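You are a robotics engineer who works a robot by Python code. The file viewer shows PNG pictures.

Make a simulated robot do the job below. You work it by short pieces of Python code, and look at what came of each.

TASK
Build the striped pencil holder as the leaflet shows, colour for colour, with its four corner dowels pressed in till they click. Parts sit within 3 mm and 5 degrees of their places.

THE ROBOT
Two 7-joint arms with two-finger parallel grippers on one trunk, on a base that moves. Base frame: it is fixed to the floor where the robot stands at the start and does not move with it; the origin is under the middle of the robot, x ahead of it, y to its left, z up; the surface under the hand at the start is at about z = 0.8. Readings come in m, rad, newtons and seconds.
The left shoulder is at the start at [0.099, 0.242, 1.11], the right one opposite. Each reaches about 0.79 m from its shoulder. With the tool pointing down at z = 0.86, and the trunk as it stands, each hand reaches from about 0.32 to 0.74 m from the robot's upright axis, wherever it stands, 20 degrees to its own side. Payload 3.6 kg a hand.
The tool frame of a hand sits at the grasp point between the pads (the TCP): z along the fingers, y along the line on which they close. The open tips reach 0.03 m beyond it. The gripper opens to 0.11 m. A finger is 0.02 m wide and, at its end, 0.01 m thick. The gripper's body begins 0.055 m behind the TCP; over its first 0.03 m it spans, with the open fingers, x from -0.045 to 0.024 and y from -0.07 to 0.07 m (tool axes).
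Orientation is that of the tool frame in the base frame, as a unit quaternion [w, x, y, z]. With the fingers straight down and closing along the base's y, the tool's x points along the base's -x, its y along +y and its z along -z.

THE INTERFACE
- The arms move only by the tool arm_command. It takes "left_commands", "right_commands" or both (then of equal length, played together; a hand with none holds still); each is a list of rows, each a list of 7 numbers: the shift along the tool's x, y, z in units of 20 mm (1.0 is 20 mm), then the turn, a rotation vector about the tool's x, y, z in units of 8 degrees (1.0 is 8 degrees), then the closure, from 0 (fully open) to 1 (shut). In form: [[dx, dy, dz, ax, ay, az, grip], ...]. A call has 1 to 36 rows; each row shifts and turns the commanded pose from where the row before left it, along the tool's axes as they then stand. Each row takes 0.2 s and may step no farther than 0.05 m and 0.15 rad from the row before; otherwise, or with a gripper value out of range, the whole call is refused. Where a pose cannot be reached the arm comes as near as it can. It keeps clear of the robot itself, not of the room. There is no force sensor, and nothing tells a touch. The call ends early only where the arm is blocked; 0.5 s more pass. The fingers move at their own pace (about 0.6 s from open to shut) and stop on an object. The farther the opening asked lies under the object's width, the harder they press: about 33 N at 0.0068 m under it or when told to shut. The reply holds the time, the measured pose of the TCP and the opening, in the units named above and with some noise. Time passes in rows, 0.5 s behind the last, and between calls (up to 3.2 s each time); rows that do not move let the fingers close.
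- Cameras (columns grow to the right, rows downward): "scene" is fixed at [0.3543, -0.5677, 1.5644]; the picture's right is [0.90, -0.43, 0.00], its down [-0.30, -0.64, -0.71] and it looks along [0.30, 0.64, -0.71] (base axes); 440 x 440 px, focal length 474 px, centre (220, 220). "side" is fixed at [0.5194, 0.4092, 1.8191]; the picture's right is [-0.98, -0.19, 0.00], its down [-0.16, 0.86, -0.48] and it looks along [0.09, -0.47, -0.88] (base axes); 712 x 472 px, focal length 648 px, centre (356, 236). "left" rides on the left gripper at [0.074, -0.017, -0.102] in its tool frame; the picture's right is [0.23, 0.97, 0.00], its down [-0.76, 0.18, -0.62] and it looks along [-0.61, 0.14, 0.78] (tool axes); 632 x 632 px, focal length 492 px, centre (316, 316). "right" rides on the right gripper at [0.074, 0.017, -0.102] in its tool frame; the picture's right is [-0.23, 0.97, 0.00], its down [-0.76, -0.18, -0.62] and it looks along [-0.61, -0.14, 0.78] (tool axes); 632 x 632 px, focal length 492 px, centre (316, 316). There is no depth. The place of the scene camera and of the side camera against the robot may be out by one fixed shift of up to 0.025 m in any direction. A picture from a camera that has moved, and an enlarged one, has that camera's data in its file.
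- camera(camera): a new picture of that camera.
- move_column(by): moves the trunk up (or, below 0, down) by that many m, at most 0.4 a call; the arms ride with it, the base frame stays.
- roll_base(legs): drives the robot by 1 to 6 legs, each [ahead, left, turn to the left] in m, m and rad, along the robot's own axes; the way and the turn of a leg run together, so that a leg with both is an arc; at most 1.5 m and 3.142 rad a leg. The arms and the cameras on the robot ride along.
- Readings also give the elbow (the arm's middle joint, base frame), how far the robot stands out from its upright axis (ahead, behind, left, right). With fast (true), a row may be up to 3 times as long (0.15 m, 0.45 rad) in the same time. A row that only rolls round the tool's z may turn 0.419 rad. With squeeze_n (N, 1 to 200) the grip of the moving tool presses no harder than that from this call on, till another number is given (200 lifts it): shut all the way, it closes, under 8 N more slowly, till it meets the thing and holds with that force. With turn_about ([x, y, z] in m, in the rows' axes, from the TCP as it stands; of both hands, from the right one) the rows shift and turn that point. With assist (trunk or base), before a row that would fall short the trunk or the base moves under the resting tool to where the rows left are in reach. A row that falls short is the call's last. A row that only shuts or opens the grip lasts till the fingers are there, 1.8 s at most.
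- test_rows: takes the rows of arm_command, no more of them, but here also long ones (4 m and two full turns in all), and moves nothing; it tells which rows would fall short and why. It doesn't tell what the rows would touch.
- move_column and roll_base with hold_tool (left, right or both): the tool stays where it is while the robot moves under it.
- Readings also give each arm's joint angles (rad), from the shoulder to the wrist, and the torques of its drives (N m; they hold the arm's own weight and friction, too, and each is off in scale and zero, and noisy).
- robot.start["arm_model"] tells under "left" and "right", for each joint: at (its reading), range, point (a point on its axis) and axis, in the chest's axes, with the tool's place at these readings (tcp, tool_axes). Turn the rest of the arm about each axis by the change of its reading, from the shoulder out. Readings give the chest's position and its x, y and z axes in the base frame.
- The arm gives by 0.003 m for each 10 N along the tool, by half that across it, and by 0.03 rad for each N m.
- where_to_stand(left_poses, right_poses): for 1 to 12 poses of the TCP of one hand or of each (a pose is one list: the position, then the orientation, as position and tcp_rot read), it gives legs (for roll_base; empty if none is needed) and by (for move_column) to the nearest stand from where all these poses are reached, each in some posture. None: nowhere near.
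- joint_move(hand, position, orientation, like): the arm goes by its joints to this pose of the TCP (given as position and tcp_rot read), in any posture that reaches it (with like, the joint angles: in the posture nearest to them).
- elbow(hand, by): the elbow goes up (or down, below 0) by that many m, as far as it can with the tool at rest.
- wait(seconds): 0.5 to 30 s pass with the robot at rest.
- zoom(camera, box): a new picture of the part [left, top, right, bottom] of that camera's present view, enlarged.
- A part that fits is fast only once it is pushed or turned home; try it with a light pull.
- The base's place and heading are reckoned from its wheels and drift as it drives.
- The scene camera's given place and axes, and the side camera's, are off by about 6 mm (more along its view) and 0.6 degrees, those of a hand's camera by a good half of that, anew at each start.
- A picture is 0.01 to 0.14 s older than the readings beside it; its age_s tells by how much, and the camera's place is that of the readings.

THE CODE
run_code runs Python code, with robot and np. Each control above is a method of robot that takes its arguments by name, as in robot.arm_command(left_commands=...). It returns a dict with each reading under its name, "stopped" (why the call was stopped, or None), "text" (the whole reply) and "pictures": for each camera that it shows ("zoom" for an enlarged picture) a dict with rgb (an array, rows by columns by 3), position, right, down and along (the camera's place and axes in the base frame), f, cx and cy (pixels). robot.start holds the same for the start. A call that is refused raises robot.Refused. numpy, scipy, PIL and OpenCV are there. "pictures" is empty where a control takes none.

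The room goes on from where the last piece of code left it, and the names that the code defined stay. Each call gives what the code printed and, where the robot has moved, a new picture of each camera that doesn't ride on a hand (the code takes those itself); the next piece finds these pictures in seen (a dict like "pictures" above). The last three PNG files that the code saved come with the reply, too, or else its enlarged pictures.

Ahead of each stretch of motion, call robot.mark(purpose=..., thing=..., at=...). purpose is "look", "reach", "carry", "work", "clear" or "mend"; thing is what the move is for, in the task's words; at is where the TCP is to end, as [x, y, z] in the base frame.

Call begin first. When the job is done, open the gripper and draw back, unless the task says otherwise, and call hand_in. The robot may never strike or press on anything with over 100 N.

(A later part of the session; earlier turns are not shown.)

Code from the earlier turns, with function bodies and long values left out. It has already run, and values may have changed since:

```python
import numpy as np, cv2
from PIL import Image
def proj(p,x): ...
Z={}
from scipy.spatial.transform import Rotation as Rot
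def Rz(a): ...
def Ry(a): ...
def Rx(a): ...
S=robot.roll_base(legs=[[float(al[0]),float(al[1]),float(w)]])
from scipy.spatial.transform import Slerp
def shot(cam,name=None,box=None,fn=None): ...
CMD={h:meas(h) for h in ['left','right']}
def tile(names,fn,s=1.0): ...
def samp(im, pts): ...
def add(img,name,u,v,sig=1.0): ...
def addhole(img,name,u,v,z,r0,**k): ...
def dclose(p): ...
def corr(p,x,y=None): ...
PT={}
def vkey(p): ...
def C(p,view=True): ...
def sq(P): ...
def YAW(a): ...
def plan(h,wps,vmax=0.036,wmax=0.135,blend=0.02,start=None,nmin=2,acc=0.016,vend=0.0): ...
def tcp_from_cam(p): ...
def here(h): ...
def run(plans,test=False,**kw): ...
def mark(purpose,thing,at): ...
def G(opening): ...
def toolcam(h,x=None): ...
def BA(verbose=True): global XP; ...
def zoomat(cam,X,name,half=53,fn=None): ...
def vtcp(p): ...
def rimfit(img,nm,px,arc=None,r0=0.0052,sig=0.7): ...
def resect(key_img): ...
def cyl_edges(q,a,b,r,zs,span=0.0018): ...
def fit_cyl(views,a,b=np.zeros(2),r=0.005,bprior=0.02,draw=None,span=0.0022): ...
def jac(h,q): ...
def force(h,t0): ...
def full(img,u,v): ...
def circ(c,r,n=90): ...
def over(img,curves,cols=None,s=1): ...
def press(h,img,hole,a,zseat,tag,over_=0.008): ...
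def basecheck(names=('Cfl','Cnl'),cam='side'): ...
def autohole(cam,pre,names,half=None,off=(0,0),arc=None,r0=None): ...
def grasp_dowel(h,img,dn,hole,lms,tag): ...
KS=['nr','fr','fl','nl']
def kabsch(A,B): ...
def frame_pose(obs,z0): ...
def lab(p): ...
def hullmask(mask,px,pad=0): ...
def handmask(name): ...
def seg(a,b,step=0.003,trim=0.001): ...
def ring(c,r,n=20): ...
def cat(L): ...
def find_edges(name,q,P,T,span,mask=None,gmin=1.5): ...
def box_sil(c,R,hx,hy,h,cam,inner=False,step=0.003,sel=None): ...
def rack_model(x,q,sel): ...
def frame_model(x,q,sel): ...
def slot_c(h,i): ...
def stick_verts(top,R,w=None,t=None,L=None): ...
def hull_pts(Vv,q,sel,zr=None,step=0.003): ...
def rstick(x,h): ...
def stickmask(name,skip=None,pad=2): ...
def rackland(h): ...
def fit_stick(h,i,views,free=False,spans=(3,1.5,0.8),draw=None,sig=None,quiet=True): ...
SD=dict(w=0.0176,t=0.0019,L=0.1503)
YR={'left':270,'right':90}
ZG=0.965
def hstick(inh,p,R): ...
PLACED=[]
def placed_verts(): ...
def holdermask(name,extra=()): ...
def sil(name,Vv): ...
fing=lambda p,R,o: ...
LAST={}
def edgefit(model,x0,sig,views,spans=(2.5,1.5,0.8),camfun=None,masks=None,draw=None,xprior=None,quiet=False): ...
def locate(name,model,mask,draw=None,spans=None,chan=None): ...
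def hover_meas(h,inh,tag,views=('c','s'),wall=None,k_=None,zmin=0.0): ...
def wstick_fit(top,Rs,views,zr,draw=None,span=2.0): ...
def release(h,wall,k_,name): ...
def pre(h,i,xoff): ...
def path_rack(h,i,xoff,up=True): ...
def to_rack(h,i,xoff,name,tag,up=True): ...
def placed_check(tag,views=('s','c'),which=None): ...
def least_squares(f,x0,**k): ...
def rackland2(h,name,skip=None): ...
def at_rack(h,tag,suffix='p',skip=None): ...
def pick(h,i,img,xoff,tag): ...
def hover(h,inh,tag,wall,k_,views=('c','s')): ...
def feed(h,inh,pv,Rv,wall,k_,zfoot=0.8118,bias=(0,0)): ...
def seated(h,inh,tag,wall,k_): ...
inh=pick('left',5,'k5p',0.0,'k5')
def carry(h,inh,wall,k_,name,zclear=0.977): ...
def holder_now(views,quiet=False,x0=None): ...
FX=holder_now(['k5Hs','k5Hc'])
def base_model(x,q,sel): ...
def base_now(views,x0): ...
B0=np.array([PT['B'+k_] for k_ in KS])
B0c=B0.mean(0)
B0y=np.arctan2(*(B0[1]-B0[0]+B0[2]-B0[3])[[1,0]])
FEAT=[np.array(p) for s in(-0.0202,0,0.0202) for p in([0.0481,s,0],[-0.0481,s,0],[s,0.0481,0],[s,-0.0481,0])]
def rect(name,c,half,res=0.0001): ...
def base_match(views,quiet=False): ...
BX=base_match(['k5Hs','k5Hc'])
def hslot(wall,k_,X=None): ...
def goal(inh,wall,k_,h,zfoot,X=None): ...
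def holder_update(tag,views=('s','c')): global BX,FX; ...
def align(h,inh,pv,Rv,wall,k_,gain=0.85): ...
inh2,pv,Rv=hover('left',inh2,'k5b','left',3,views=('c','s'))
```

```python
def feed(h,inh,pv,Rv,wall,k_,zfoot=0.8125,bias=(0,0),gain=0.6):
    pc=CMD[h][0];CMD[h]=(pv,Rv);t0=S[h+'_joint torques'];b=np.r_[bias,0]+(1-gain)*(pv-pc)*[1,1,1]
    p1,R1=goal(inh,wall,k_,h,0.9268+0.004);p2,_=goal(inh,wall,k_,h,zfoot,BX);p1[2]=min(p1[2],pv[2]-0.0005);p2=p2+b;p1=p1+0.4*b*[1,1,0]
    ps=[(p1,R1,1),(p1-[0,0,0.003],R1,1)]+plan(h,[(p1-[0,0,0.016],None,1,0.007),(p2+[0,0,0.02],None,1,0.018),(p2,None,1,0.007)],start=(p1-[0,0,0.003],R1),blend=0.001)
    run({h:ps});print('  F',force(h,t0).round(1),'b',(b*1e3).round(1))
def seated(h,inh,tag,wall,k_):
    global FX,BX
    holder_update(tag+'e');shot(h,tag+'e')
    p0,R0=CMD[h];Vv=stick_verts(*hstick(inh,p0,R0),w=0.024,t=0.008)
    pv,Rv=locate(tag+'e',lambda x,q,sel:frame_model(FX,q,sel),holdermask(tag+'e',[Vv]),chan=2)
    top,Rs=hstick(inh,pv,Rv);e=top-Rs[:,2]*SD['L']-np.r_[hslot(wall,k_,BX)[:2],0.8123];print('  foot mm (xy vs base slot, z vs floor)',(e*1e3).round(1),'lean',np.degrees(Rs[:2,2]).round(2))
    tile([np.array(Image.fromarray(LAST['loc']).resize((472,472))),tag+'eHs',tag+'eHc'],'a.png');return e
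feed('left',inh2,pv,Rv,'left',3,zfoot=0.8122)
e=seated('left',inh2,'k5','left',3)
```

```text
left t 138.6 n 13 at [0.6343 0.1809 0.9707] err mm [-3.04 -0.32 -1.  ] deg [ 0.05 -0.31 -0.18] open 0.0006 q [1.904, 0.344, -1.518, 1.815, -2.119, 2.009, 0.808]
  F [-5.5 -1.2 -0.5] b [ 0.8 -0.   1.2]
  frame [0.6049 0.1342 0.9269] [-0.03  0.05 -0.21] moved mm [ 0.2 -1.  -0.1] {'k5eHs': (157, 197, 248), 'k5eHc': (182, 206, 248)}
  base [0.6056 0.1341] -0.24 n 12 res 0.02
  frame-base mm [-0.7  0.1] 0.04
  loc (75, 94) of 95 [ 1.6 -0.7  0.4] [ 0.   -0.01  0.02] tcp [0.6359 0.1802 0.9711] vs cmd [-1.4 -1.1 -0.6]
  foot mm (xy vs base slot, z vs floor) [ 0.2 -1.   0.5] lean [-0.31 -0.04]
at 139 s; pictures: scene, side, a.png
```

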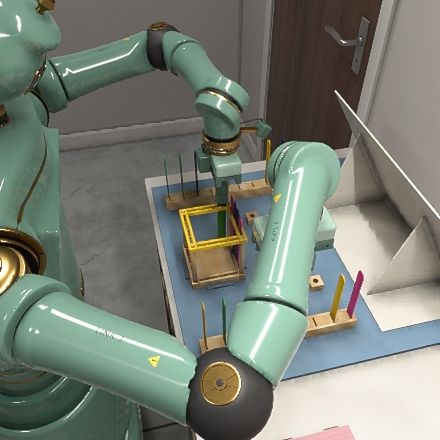

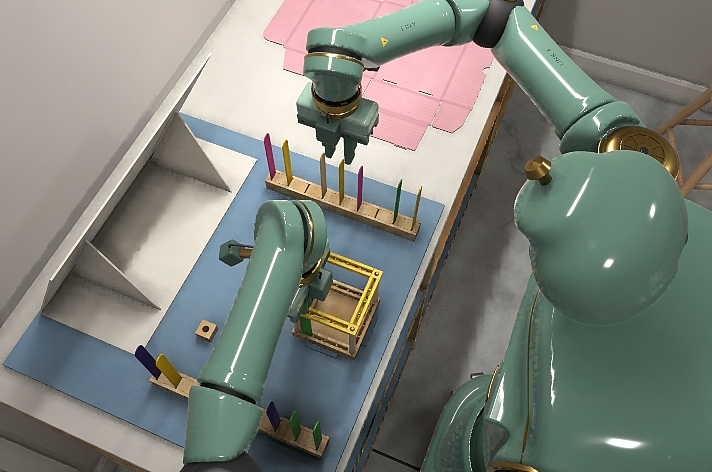

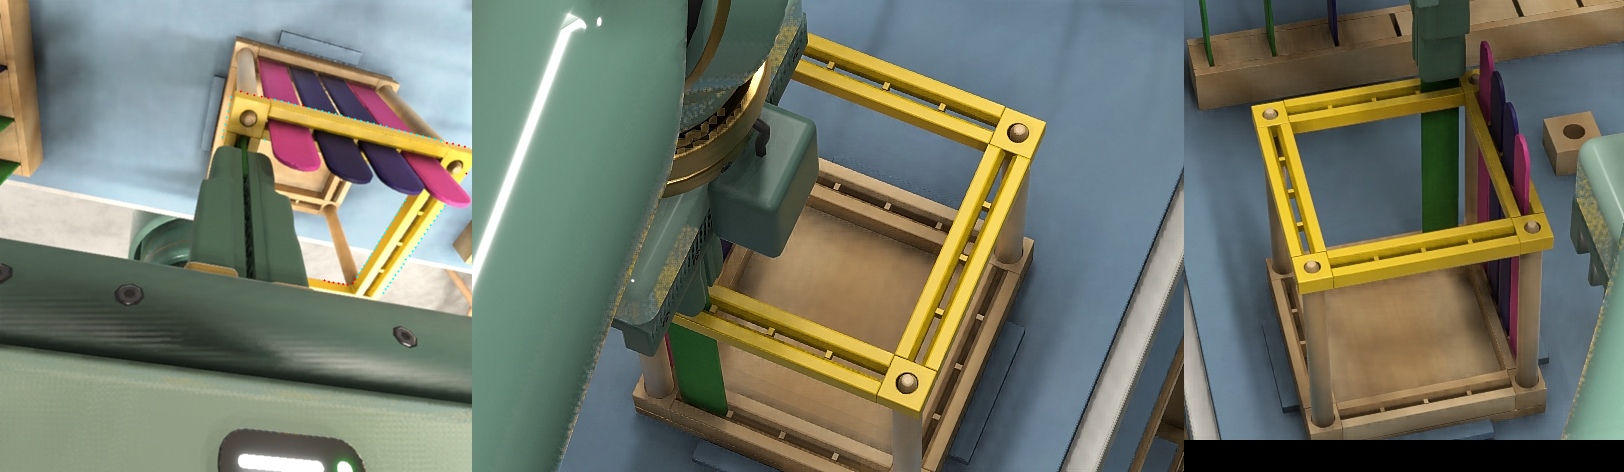

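```python
def carry(h,inh,wall,k_,name,zclear=0.977):
    ph,R=goal(inh,wall,k_,h,0.9268+0.009);p0,R0=CMD[h];zc=ph[2]-0.9358+zclear;sg=1 if h=='right' else -1
    mark('carry',name,ph-[0,0,0.1235])
    via=np.array([p0[0]+(0.1 if p0[0]<0.77 else 0.15)*(ph[0]-p0[0]),p0[1]+sg*0.04,p0[2]+0.11])
    via2=np.array([p0[0]+0.7*(ph[0]-p0[0]),FX[1]-sg*0.09,zc]);side_=wall in('left','right')
    sl=Slerp([0,1],Rot.from_matrix(np.array([R0,R])))
    ps=plan(h,[(p0+[0,0,0.045],None,1,0.02),(via,sl(0.12 if side_ else 0).as_matrix(),1),(via2,sl(0.6).as_matrix(),1),(np.r_[ph[:2],zc],R,1,0.028),(ph+[0,0,0.008],None,1,0.014),(ph,None,1,0.003)],blend=0.015)
    run({h:ps})
TY={'left':np.radians(0.4),'right':np.radians(-0.2)}
def fetch(h,i,xoff,wall,k_,name,tag,moved=True,views=None):
    if moved: to_rack(h,i,xoff,name,tag)
    else: mark('reach',name,np.r_[pre(h,i,xoff)[0][:2],ZG]);at_rack(h,tag)
    holder_update(tag);placed_check(tag,which=PLACED[-2:]);tile([tag+'Hs',tag+'Hc'],'b.png')
    inh=pick(h,i,tag+'p',xoff,tag);inh[4]=TY[h]
    carry(h,inh,wall,k_,name)
    return hover(h,inh,tag,wall,k_,views=views or (('c','s') if h=='left' else ('s',)))
release('left','left',3,'green stick')
inh2,pv,Rv=fetch('left',7,0.0025,'left',2,'yellow stick','k6')
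```

```text
left t 139.2 n 1 at [0.6355 0.1808 0.9702] err mm [-1.84 -0.47 -1.54] deg [ 0.12 -0.26 -0.13] open 0.0108 q [1.904, 0.344, -1.52, 1.817, -2.122, 2.007, 0.81]
left t 143.2 n 17 at [0.7817 0.3331 1.0028] err mm [-3.72  1.79 -0.23] deg [0.24 0.18 0.17] open 0.0216 q [1.923, 0.511, -1.496, 1.295, -2.253, 2.157, 1.611]
  loc (154, 168) of 170 [1.5 0.6 1. ] [ 0.02 -0.05  0.07] tcp [0.7832 0.3337 1.0037] vs cmd [-2.2  2.4  0.7]
  frame [0.6043 0.1341 0.9269] [-0.01  0.   -0.23] moved mm [-0.6 -0.1  0. ] {'k6Hs': (178, 206, 248), 'k6Hc': (188, 197, 248)}
  base [0.6056 0.1341] -0.26 n 12 res 0.02
  frame-base mm [-1.3  0. ] 0.03
   back 0 top off mm [ 0.8 -0.4  0.2] [(38, 43), (43, 43)]
   left 3 top off mm [ 1.7 -0.3  0.1] [(40, 43), (40, 43)]
stick [-1.1  0.1] [0.3 0.3] 0.9568 {'k6p': (119, 123, 123)}
left t 144.4 n 4 at [0.7855 0.3294 0.9634] err mm [-0.29 -2.04 -1.61] deg [-0.34 -0.25  0.2 ] open 0.019 q [1.806, 0.51, -1.438, 1.304, -2.314, 2.103, 1.642]
  loc (120, 155) of 155 [0.2 1.6 1.9] [-0.   -0.08  0.11] tcp [0.7858 0.331  0.9653] vs cmd [-0.  -0.4  0.3]
grasp err tool mm [-0.4 -0.  -0.3] [-0.34 -0.26  0.06]
left t 145.0 n 1 at [0.7852 0.3295 0.9636] err mm [-0.53 -1.45 -1.72] deg [-0.    0.1   0.13] open 0.0007 q [1.808, 0.511, -1.438, 1.306, -2.313, 2.105, 1.642]
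  loc (117, 133) of 131 [0.2 1.2 1.8] [ 0.   -0.05  0.13] tcp [0.7854 0.3308 0.9654] vs cmd [-0.3 -0.2  0. ]
in hand [0.0032 0.     0.008  0.0075 0.     0.    ] 0.0007
left t 149.7 n 22 at [0.6109 0.1822 1.092 ] err mm [-0.59  0.08 -2.05] deg [-0.27 -0.07 -0.  ] open 0.0007 q [2.119, 0.326, -1.403, 1.756, -1.991, 2.222, 0.7]
  loc (153, 161) of 161 [-0.2  0.   1.2] [0.02 0.01 0.02] tcp [0.6107 0.1822 1.0932] vs cmd [-0.8  0.1 -0.9]
  fit {'k6z': (99, 112, 127), 'k6c': (117, 125, 127), 'k6s': (73, 96, 127)}
  inh mm [ 4.5 -0.8  7.8] deg [0.08 0.4  0.68] foot-slot mm [-0.2  0.2  8.2] lean deg [0.25 0.28]
at 150 s; pictures: scene, side, b.png, a.png
```

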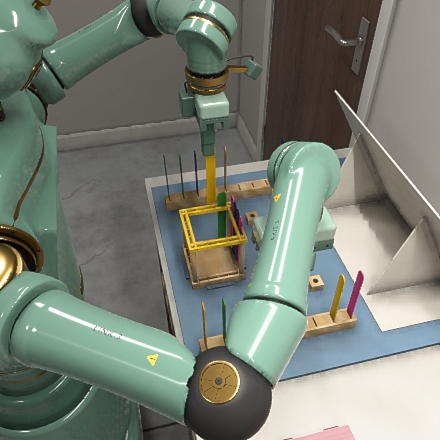

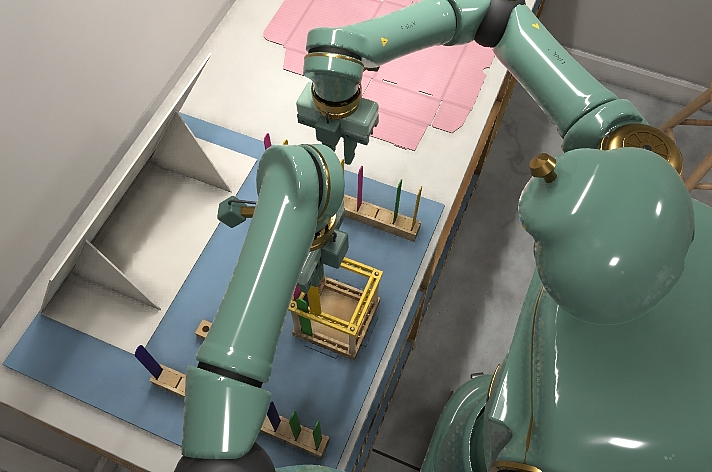

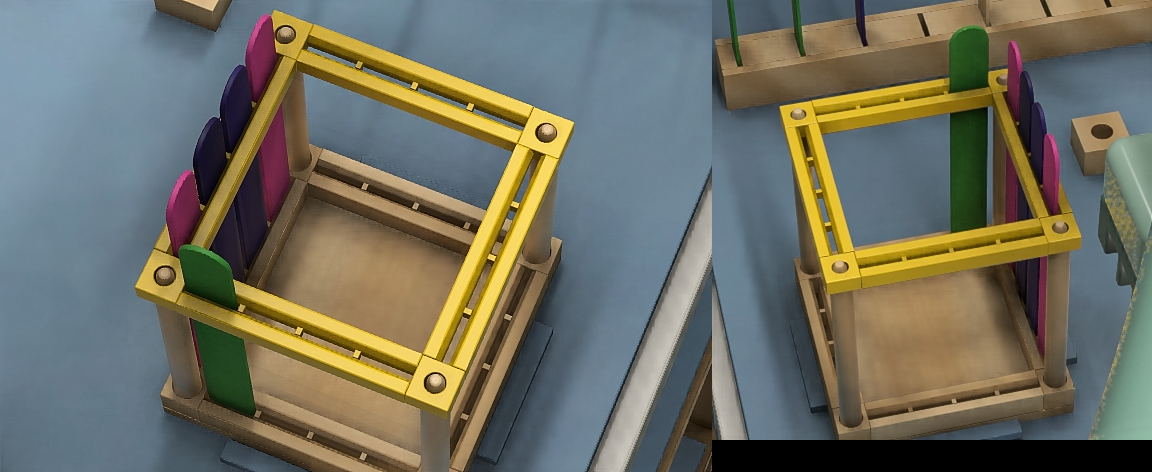

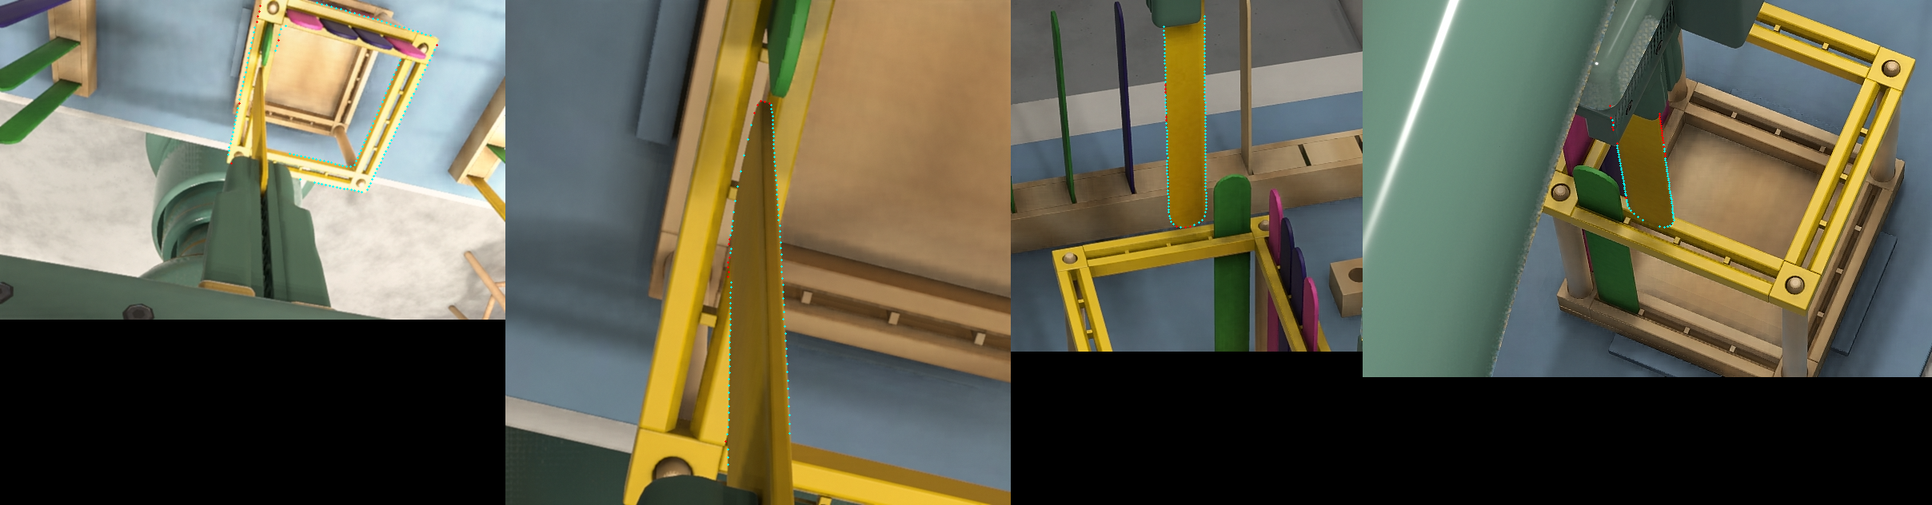

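```python
feed('left',inh2,pv,Rv,'left',2,zfoot=0.8125,bias=(0.0008,0.0003))
e=seated('left',inh2,'k6','left',2)
```

```text
left t 152.7 n 13 at [0.6124 0.1813 0.9712] err mm [ 0.42 -0.31  0.93] deg [0.32 0.19 0.06] open 0.0007 q [1.873, 0.353, -1.504, 1.892, -2.138, 2.023, 0.867]
  F [-3.5  2.  -3.5] b [ 0.5  0.3 -0.4]
  frame [0.606  0.1351 0.9269] [-0.06  0.03 -0.59] moved mm [ 1.7  1.  -0.1] {'k6eHs': (122, 144, 248), 'k6eHc': (143, 167, 248)}
  base [0.606 0.135] -0.46 n 10 res 0.03
  frame-base mm [-0.   0.1] -0.13
  loc (82, 116) of 123 [0.9 0.7 0.5] [0.06 0.03 0.04] tcp [0.6133 0.1819 0.9717] vs cmd [1.3 0.3 1.4]
  foot mm (xy vs base slot, z vs floor) [0.9 0.6 1.3] lean [ 0.12 -0.28]
at 153 s; pictures: scene, side, a.png
```

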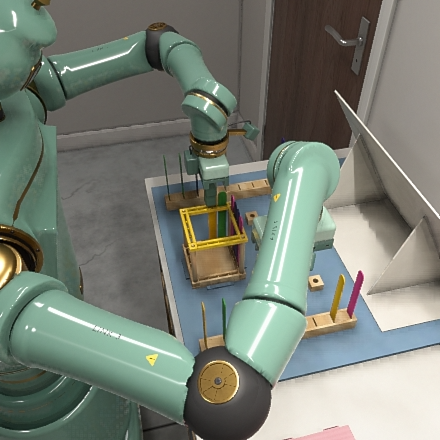

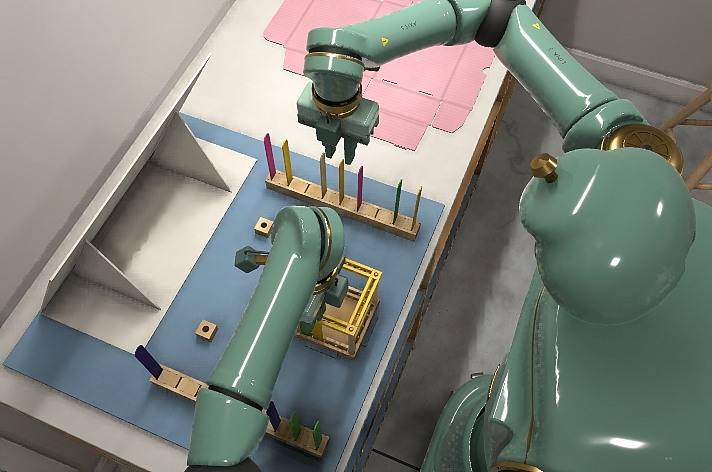

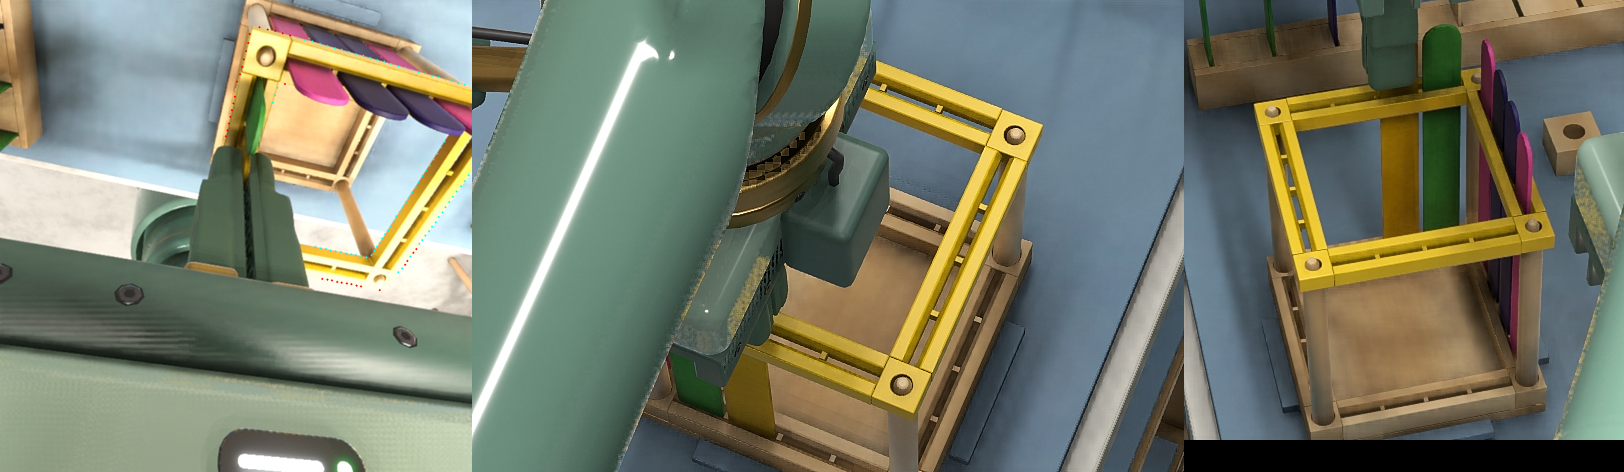

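```python
def park(h,i,xoff,name,out=0.055):
    pc,Rc=CMD[h];tg,R=pre(h,i,xoff);tg=tg+[0,out*(1 if h=='left' else -1),0.021]
    mark('clear',name,tg)
    run({h:plan(h,[(np.r_[pc[:2],1.022],None,G(0.011),0.022),(tg,R,G(0.022))],blend=0.014)})
def unpark(h,i,xoff,name,tag):
    tg,R=pre(h,i,xoff);mark('reach',name,np.r_[tg[:2],ZG])
    run({h:plan(h,[(tg+[0,0,0.016],R,G(0.022)),(tg,R,None,0.015)],blend=0.012)})
release('left','left',2,'yellow stick')
park('left',1,0.0025,'yellow stick')
inh2,pv,Rv=fetch('right',4,0.0025,'left',1,'yellow stick','k7',moved=False)
```

```text
left t 153.6 n 1 at [0.6132 0.1809 0.9688] err mm [ 1.24 -0.73 -1.39] deg [0.27 0.18 0.02] open 0.0107 q [1.869, 0.354, -1.506, 1.895, -2.142, 2.019, 0.871]
left t 157.4 n 16 at [0.5826 0.387  1.0226] err mm [ 1.52 -0.36 -1.41] deg [ 0.57 -0.36  0.34] open 0.022 q [1.857, 1.014, -1.257, 2.213, -2.197, 2.346, 1.936]
  loc (232, 236) of 235 [ 0.1 -0.6  0. ] [ 0.02 -0.06 -0.05] tcp [ 0.6801 -0.064   1.0037] vs cmd [-1.2 -0.   0.7]
  frame [0.6059 0.135  0.9269] [-0.06  0.12 -0.59] moved mm [-0.1 -0.1  0. ] {'k7Hs': (186, 199, 248), 'k7Hc': (178, 183, 248)}
  base [0.606 0.135] -0.46 n 12 res 0.03
  frame-base mm [-0.1  0. ] -0.13
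   left 3 top off mm [ 0.4 -0.2  0.2] [(40, 43), (36, 43)]
   left 2 top off mm [ 0.5 -0.1  0.2] [(39, 43), (43, 43)]
stick [-2.4  0.3] [-0.4 -0.5] 0.9567 {'k7p': (115, 123, 123)}
right t 158.5 n 4 at [ 0.6822 -0.0605  0.9684] err mm [0.5  3.29 3.37] deg [0.2  0.06 0.04] open 0.0189 q [1.735, 0.777, -1.332, 1.847, -2.339, 2.206, 1.861]
  loc (212, 217) of 212 [-1.6 -3.   0.4] [ 0.01 -0.04 -0.04] tcp [ 0.6806 -0.0635  0.9688] vs cmd [-1.1  0.3  3.8]
grasp err tool mm [-0.3  1.1 -3.8] [0.18 0.   0.04]
right t 159.0 n 2 at [ 0.6837 -0.0628  0.9671] err mm [ 2.14  0.83 -1.65] deg [-0.   -0.11  0.01] open 0.001 q [1.733, 0.778, -1.333, 1.847, -2.339, 2.204, 1.859]
  loc (198, 200) of 199 [-2.6 -1.1 -0.6] [ 0.   -0.05 -0.05] tcp [ 0.6811 -0.064   0.9665] vs cmd [-0.4 -0.3 -2.3]
in hand [0.0023 0.     0.0091 0.0086 0.     0.    ] 0.001
right t 163.7 n 22 at [0.5952 0.1843 1.0945] err mm [ 1.06  1.01 -0.73] deg [-0.05 -0.19  0.15] open 0.001 q [2.112, 0.086, -1.37, 1.599, -2.026, 2.229, 0.796]
  loc (123, 125) of 126 [0.2 1.2 0.4] [ 0.    0.01 -0.  ] tcp [0.5953 0.1855 1.0949] vs cmd [ 1.2  2.2 -0.3]
  fit {'k7z': (97, 113, 129), 'k7s': (82, 93, 129)}
  inh mm [ 2.8 -0.   9.4] deg [ 0.14 -0.28  0.18] foot-slot mm [1.3 2.3 8.3] lean deg [ 0.16 -0.03]
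at 164 s; pictures: scene, side, b.png, a.png
```

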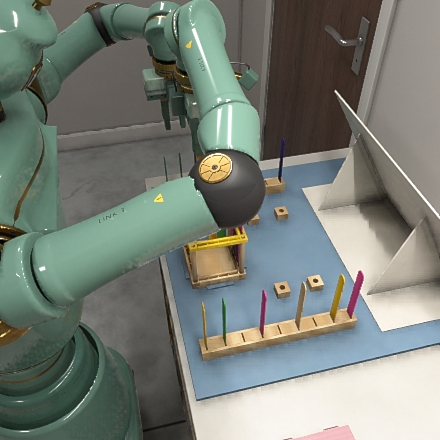

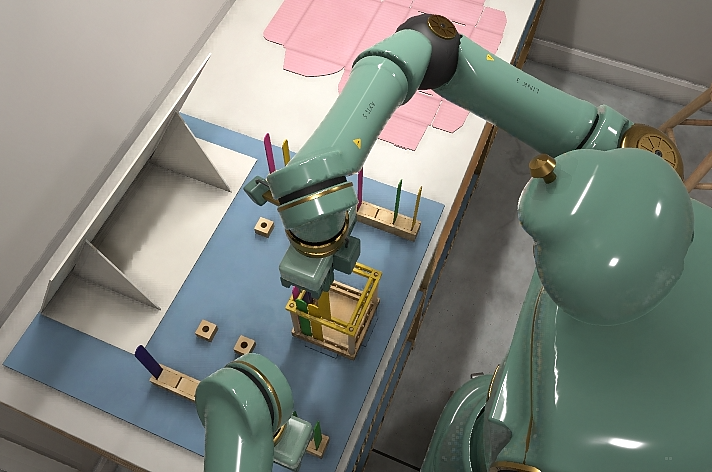

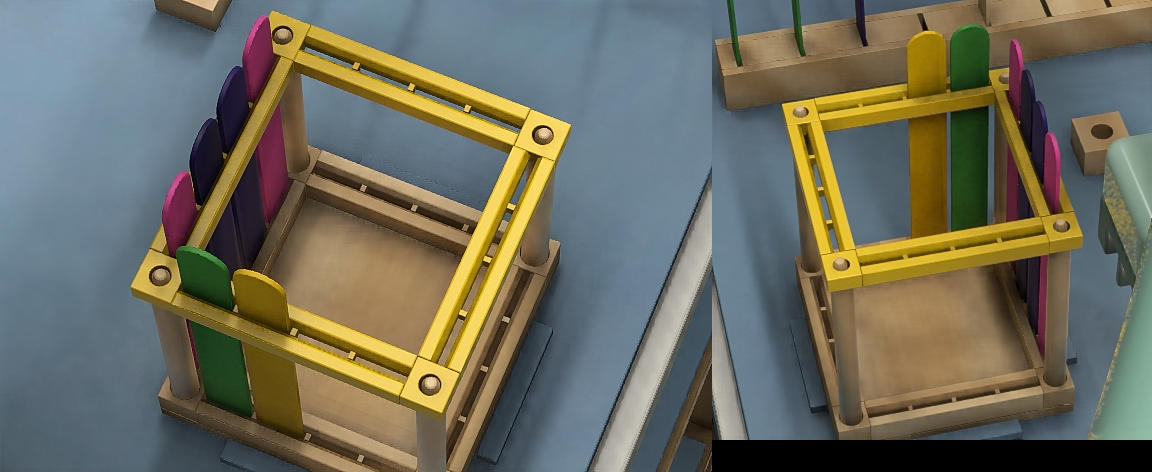

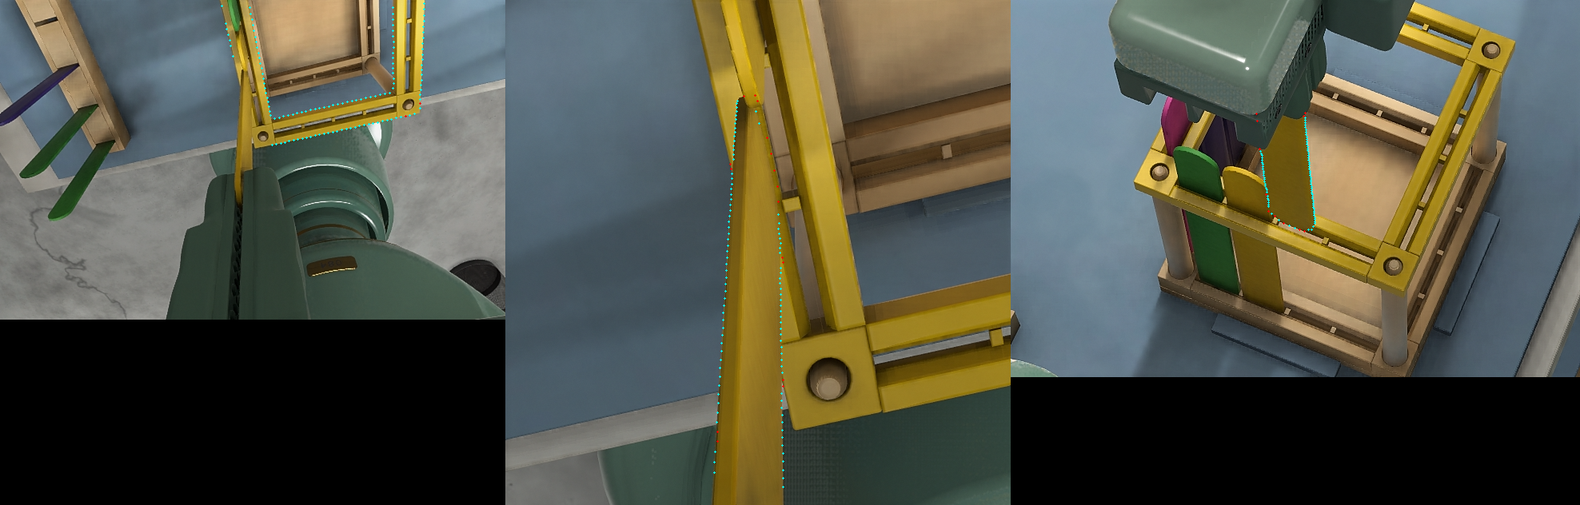

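```python
feed('right',inh2,pv,Rv,'left',1,zfoot=0.8122,bias=(0.0003,0),gain=0.75)
e=seated('right',inh2,'k7','left',1)
```

```text
right t 166.6 n 13 at [0.5963 0.1822 0.9732] err mm [ 2.2  -1.52  1.31] deg [ 0.32  0.04 -0.03] open 0.001 q [1.861, 0.119, -1.48, 1.758, -2.161, 2.033, 0.974]
  F [-4.8  2.2 -8.4] b [ 0.6  0.6 -0.1]
  frame [0.6075 0.1339 0.9267] [ 0.03 -0.01 -1.19] moved mm [ 1.6 -1.  -0.2] {'k7eHs': (99, 139, 248), 'k7eHc': (46, 55, 248)}
  base [0.6067 0.1348] -0.89 n 3 res 0.03
  frame-base mm [ 0.8 -0.9] -0.3
  loc (75, 92) of 94 [-1.1 -0.  -0.4] [-0.02  0.05 -0.04] tcp [0.5952 0.1822 0.9728] vs cmd [ 1.1 -1.5  0.9]
  foot mm (xy vs base slot, z vs floor) [ 0.4 -0.   0.7] lean [ 0.06 -0.32]
at 167 s; pictures: scene, side, a.png
```

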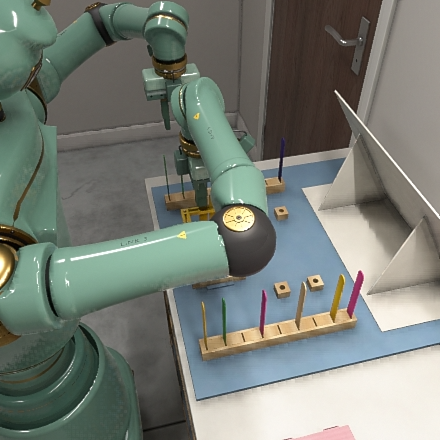

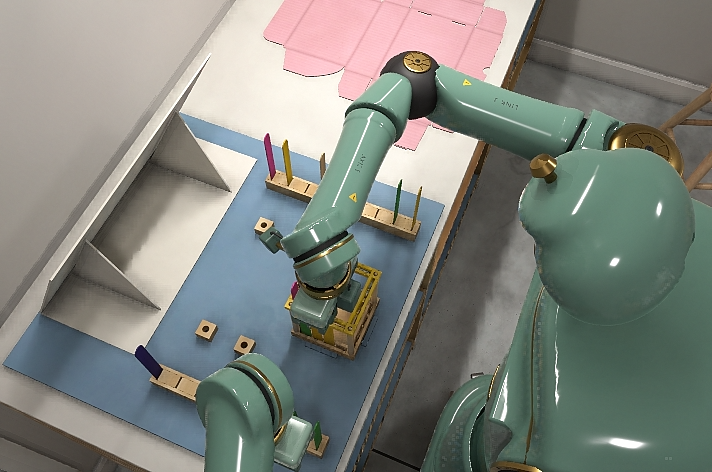

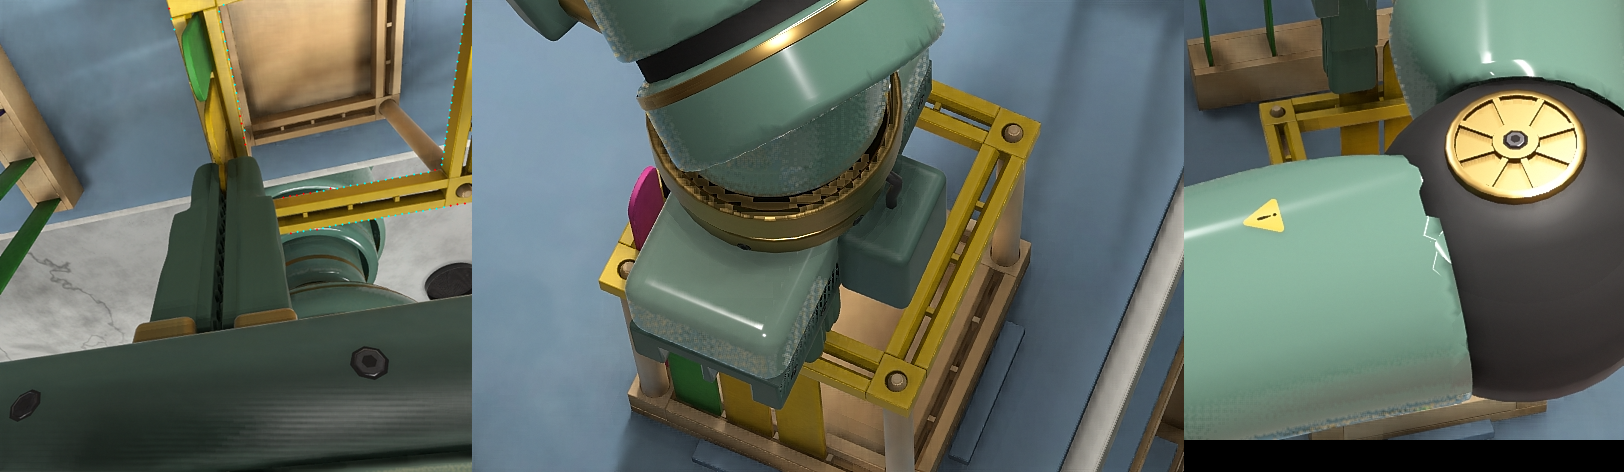

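```python
release('right','left',1,'yellow stick')
mark('reach','green stick',np.r_[pre('right',1,0.0)[0][:2],ZG])
run({'right':path_rack('right',1,0.0)})
unpark('left',1,0.0025,'green stick','k8')
inh2,pv,Rv=fetch('left',1,0.0025,'left',0,'green stick','k8',moved=False)
```

```text
right t 167.4 n 1 at [0.5962 0.1827 0.9696] err mm [ 2.04 -1.02 -2.25] deg [-0.32  0.23 -0.07] open 0.0106 q [1.859, 0.113, -1.487, 1.754, -2.161, 2.035, 0.974]
right t 171.3 n 17 at [ 0.5777 -0.0663  1.0025] err mm [-1.42 -0.28 -0.54] deg [-0.01  0.18 -0.48] open 0.0217 q [1.742, 0.918, -1.21, 2.241, -2.251, 2.334, 2.061]
left t 172.8 n 5 at [0.5803 0.3338 1.0018] err mm [-0.81  1.43 -1.15] deg [ 0.58 -0.2   0.18] open 0.022 q [1.777, 0.843, -1.253, 2.222, -2.243, 2.311, 2.121]
  loc (205, 212) of 210 [1.3 0.8 1.3] [ 0.   -0.02  0.07] tcp [0.5816 0.3346 1.0031] vs cmd [0.5 2.3 0.1]
  frame [0.6074 0.1342 0.9269] [-0.15  0.08 -1.19] moved mm [-0.1  0.3  0.2] {'k8Hs': (176, 192, 248), 'k8Hc': (52, 76, 248)}
  base [0.6068 0.1349] -0.82 n 5 res 0.01
  frame-base mm [ 0.6 -0.7] -0.36
   left 2 top off mm [ 0.1 -0.4 -0.2] [(34, 43), (5, 6)]
   left 1 top off mm [-1.1  1.4  0.3] [(24, 43), (6, 17)]
stick [-2.4  0.7] [-0.4 -0.1] 0.9568 {'k8p': (119, 123, 123)}
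left t 173.9 n 4 at [0.5799 0.3328 0.9667] err mm [-1.64 -0.23  1.73] deg [-0.13  0.09 -0.13] open 0.019 q [1.676, 0.855, -1.272, 2.246, -2.292, 2.227, 2.157]
  loc (174, 199) of 199 [ 2.1  0.5 -0.6] [-0.01 -0.01  0.06] tcp [0.582  0.3334 0.9661] vs cmd [0.4 0.3 1.1]
grasp err tool mm [ 0.3  0.4 -1.1] [-0.13  0.06 -0.19]
left t 174.5 n 1 at [0.5825 0.3325 0.9646] err mm [ 0.54 -0.82 -1.44] deg [-0.02  0.08  0.12] open 0.0008 q [1.676, 0.853, -1.272, 2.243, -2.29, 2.227, 2.155]
  loc (154, 180) of 180 [-0.6  0.5  0.8] [-0.01 -0.04  0.1 ] tcp [0.5819 0.333  0.9655] vs cmd [-0.1 -0.3 -0.6]
in hand [ 0.0025  0.      0.0081 -0.0035  0.      0.    ] 0.0008
left t 179.2 n 22 at [0.5755 0.1819 1.0931] err mm [-0.03 -1.03 -1.11] deg [-0.26  0.35  0.18] open 0.0007 q [2.129, 0.335, -1.351, 1.874, -1.953, 2.225, 0.812]
  loc (122, 126) of 135 [ 1.1 -0.7  1.6] [-0.01  0.02 -0.01] tcp [0.5766 0.1812 1.0946] vs cmd [ 1.1 -1.7  0.4]
  fit {'k8z': (104, 110, 129), 'k8c': (59, 98, 129), 'k8s': (82, 95, 129)}
  inh mm [ 2.  -0.7  8.2] deg [-0.07  0.38  0.2 ] foot-slot mm [-0.1 -1.8  9.2] lean deg [0.23 0.25]
at 179 s; pictures: scene, side, b.png, a.png
```

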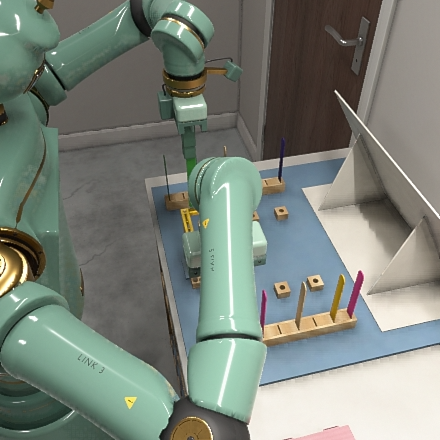

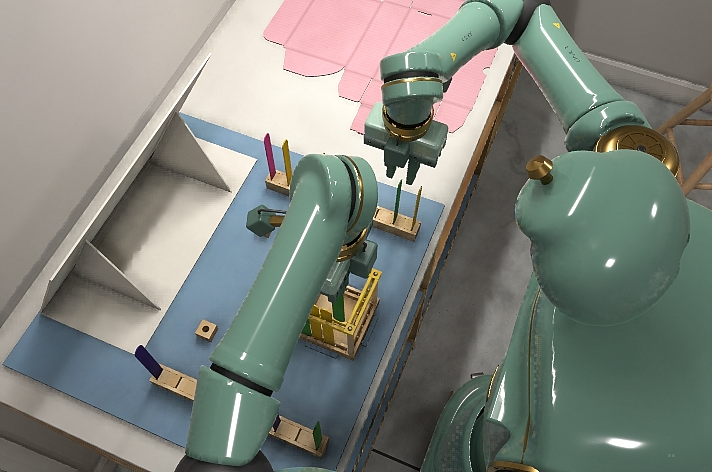

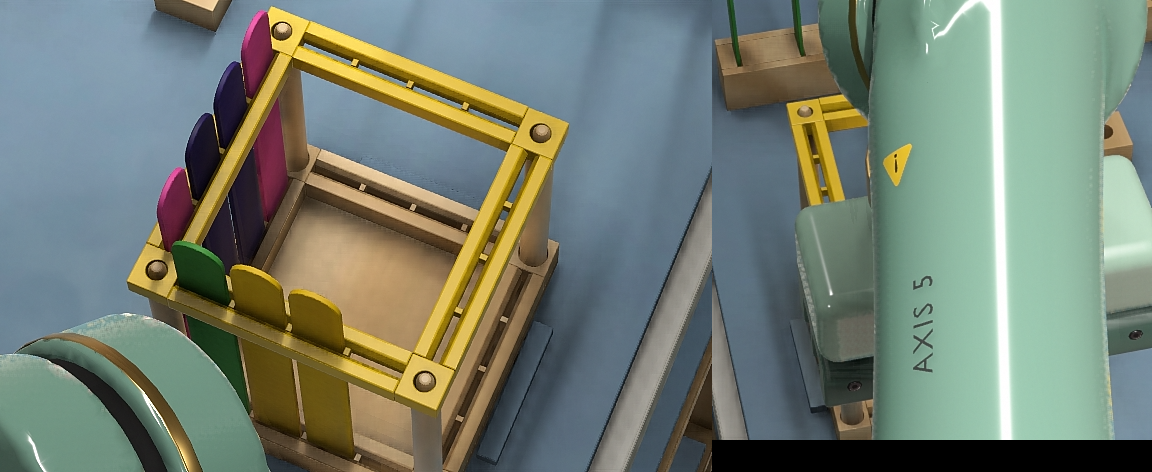

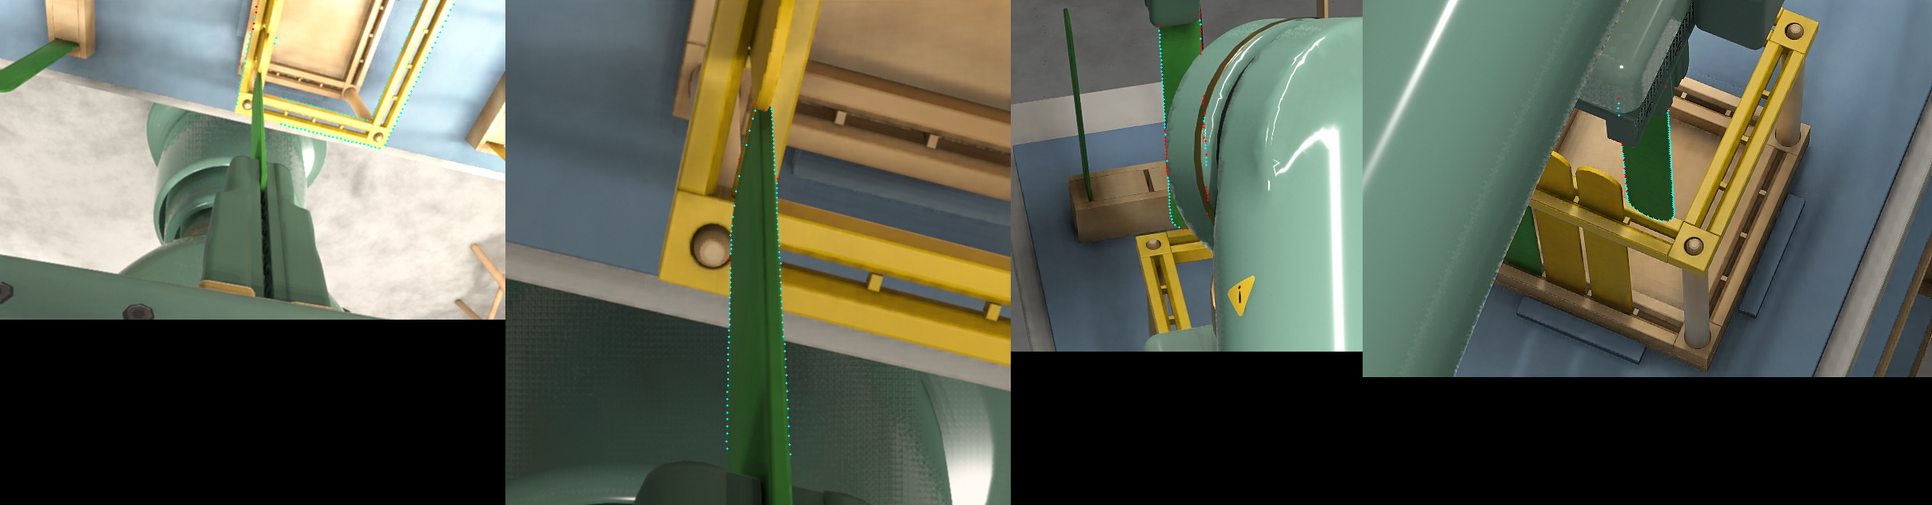

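```python
i0=inh2.copy();i0[:]=[0.0025,0,0.0081,-0.0035,TY['left'],0]
inh3,pv3,Rv3=hover_meas('left',i0,'k8',('s',),'left',0)
```

```text
loc (131, 137) of 130 [ 1.1 -0.7  1.5] [-0.01  0.02 -0.  ] tcp [0.5766 0.1812 1.0946] vs cmd [ 1.  -1.8  0.4]
  fit {'k8z': (103, 109, 127), 'k8s': (87, 93, 127)}
  inh mm [ 2.  -0.7  7.8] deg [-0.04  0.36  0.31] foot-slot mm [-0.1 -1.8  9.5] lean deg [0.2  0.23]
at 179 s; pictures: a.png
```

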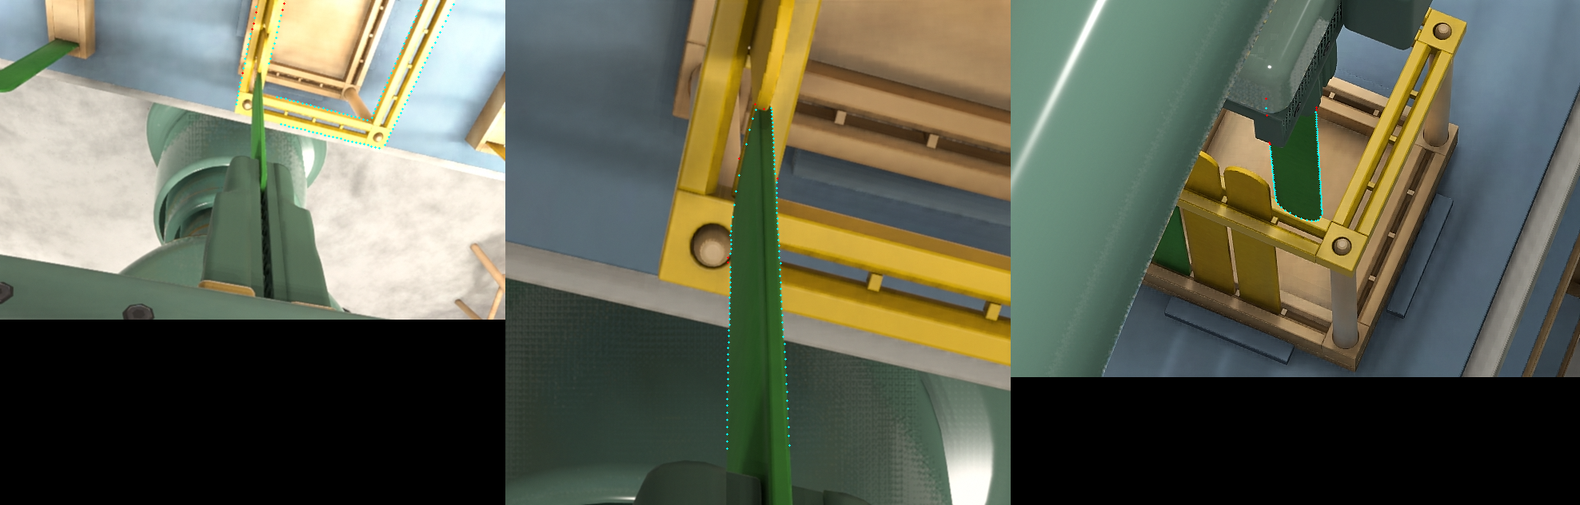

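```python
feed('left',inh3,pv3,Rv3,'left',0,zfoot=0.8122,bias=(0.0003,0),gain=0.72)
def holder_update(tag,views=None):
    global FX,BX
    views=views or HV
    zoomat('scene',np.r_[0.607,0.133,0.895],tag+'Hc',50);zoomat('side',np.r_[0.607,0.133,0.895],tag+'Hs',52)
    vs=[tag+'H'+v for v in views];FX=holder_now(vs);BX=base_match(vs);print('  frame-base mm',((FX-BX)[:2]*1e3).round(1),round(np.degrees((FX-BX)[5]),2))
HV=('s','c')
e=seated('left',inh3,'k8','left',0)
```

```text
left t 182.1 n 13 at [0.5747 0.1822 0.9715] err mm [-1.02 -0.08  1.  ] deg [ 0.14 -0.44 -0.21] open 0.0007 q [1.881, 0.363, -1.478, 2.044, -2.128, 2.03, 0.99]
  F [-5.3 -1.4 -3.5] b [ 0.6 -0.5  0.1]
  frame [0.6077 0.1341 0.9265] [ 0.18 -0.03 -1.34] moved mm [ 0.3 -0.1 -0.4] {'k8eHs': (42, 69, 248), 'k8eHc': (55, 73, 248)}
  base [0.6073 0.1351] -0.86 n 2 res 0.01
  frame-base mm [ 0.4 -0.9] -0.48
  loc (75, 87) of 87 [ 0.   0.1 -0.3] [-0.02  0.   -0.  ] tcp [0.5747 0.1822 0.9712] vs cmd [-1.  -0.   0.7]
  foot mm (xy vs base slot, z vs floor) [ 0.2 -0.3  0.7] lean [-0.42 -0.14]
at 182 s; pictures: scene, side, a.png
```

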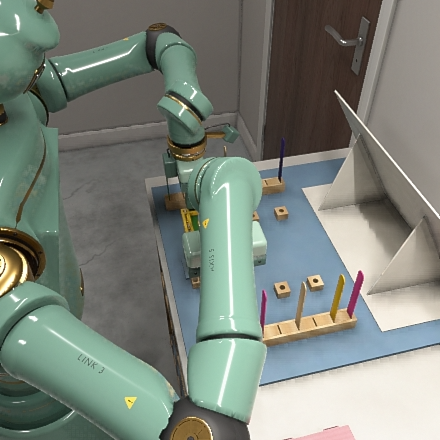

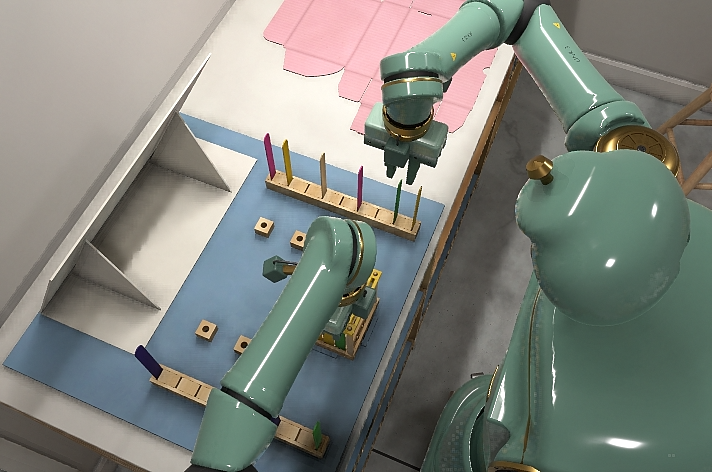

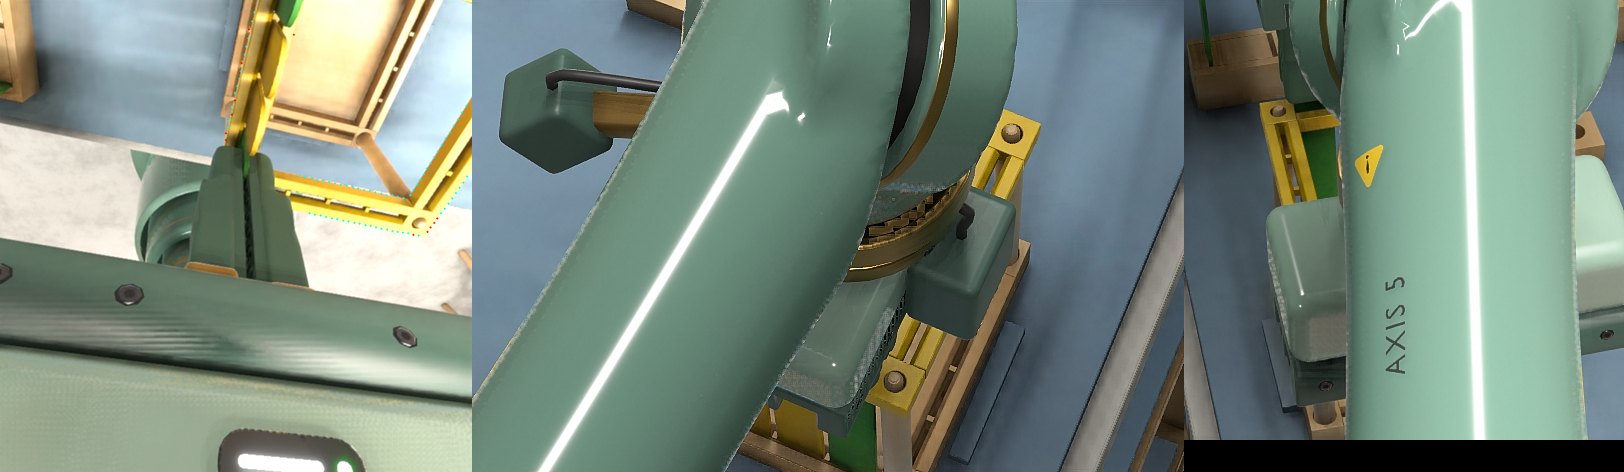

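```python
release('left','left',0,'green stick')
mark('reach','green stick',np.r_[pre('left',0,0.0025)[0][:2],ZG])
run({'left':path_rack('left',0,0.0025)})
inh2,pv,Rv=fetch('right',1,0.0,'right',3,'green stick','k9',moved=False)
```

```text
left t 182.8 n 1 at [0.574  0.1828 0.9687] err mm [-1.7   0.55 -1.76] deg [ 0.15 -0.4  -0.24] open 0.0107 q [1.878, 0.363, -1.484, 2.044, -2.131, 2.026, 0.991]
left t 186.7 n 17 at [0.5477 0.3341 1.0021] err mm [ 0.65  1.57 -0.86] deg [ 0.19  0.06 -0.51] open 0.0221 q [1.751, 0.869, -1.189, 2.342, -2.204, 2.334, 2.194]
  loc (181, 182) of 181 [-0.2 -1.6 -0.9] [-0.01  0.01 -0.11] tcp [ 0.5771 -0.0675  1.0014] vs cmd [-2.  -1.4 -1.6]
  frame [0.6075 0.1342 0.9268] [-0.26  0.11 -1.39] moved mm [-0.2  0.1  0.2] {'k9Hs': (165, 185, 248), 'k9Hc': (44, 59, 248)}
  base [0.6072 0.1349] -1.06 n 5 res 0.02
  frame-base mm [ 0.3 -0.7] -0.33
   left 1 top off mm [-1.1  1.3 -1.5] [(22, 39), (7, 14)]
   left 0 top off mm [-1.3  0.4  1.1] [(45, 45), (12, 31)]
stick [-2.2  0.1] [-0.4  0.1] 0.9568 {'k9p': (120, 123, 123)}
right t 188.0 n 4 at [ 0.581  -0.0647  0.9651] err mm [1.52 1.19 0.11] deg [-0.09  0.27  0.22] open 0.019 q [1.655, 0.923, -1.234, 2.262, -2.304, 2.258, 2.093]
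  loc (176, 177) of 177 [-2.  -0.9  0.2] [-0.03 -0.07 -0.03] tcp [ 0.579  -0.0656  0.9653] vs cmd [-0.5  0.3  0.3]
grasp err tool mm [-0.3  0.5 -0.3] [-0.08  0.18  0.2 ]
right t 188.5 n 1 at [ 0.5807 -0.0646  0.9656] err mm [1.64 1.   0.31] deg [-0.01  0.1   0.02] open 0.0006 q [1.655, 0.922, -1.234, 2.264, -2.302, 2.26, 2.094]
  loc (153, 156) of 156 [-1.4 -0.8 -0.5] [-0.02 -0.08 -0.04] tcp [ 0.5792 -0.0654  0.9651] vs cmd [ 0.2  0.2 -0.2]
in hand [ 0.0005  0.      0.0077 -0.0016  0.      0.    ] 0.0006
right t 193.3 n 21 at [0.6358 0.0847 1.0948] err mm [-0.32 -0.73  1.02] deg [-0.07 -0.22 -0.29] open 0.0006 q [2.135, 0.375, -1.422, 1.709, -2.023, 2.244, 0.618]
  loc (108, 113) of 112 [-0.3  0.2  0.2] [ 0.01 -0.03  0.04] tcp [0.6356 0.0849 1.095 ] vs cmd [-0.6 -0.5  1.2]
  fit {'k9z': (106, 109, 129), 'k9s': (115, 119, 129)}
  inh mm [0.4 0.  8.2] deg [-0.32 -0.24  0.36] foot-slot mm [-0.7 -0.6  9.7] lean deg [0.   0.03]
at 193 s; pictures: scene, side, b.png, a.png
```

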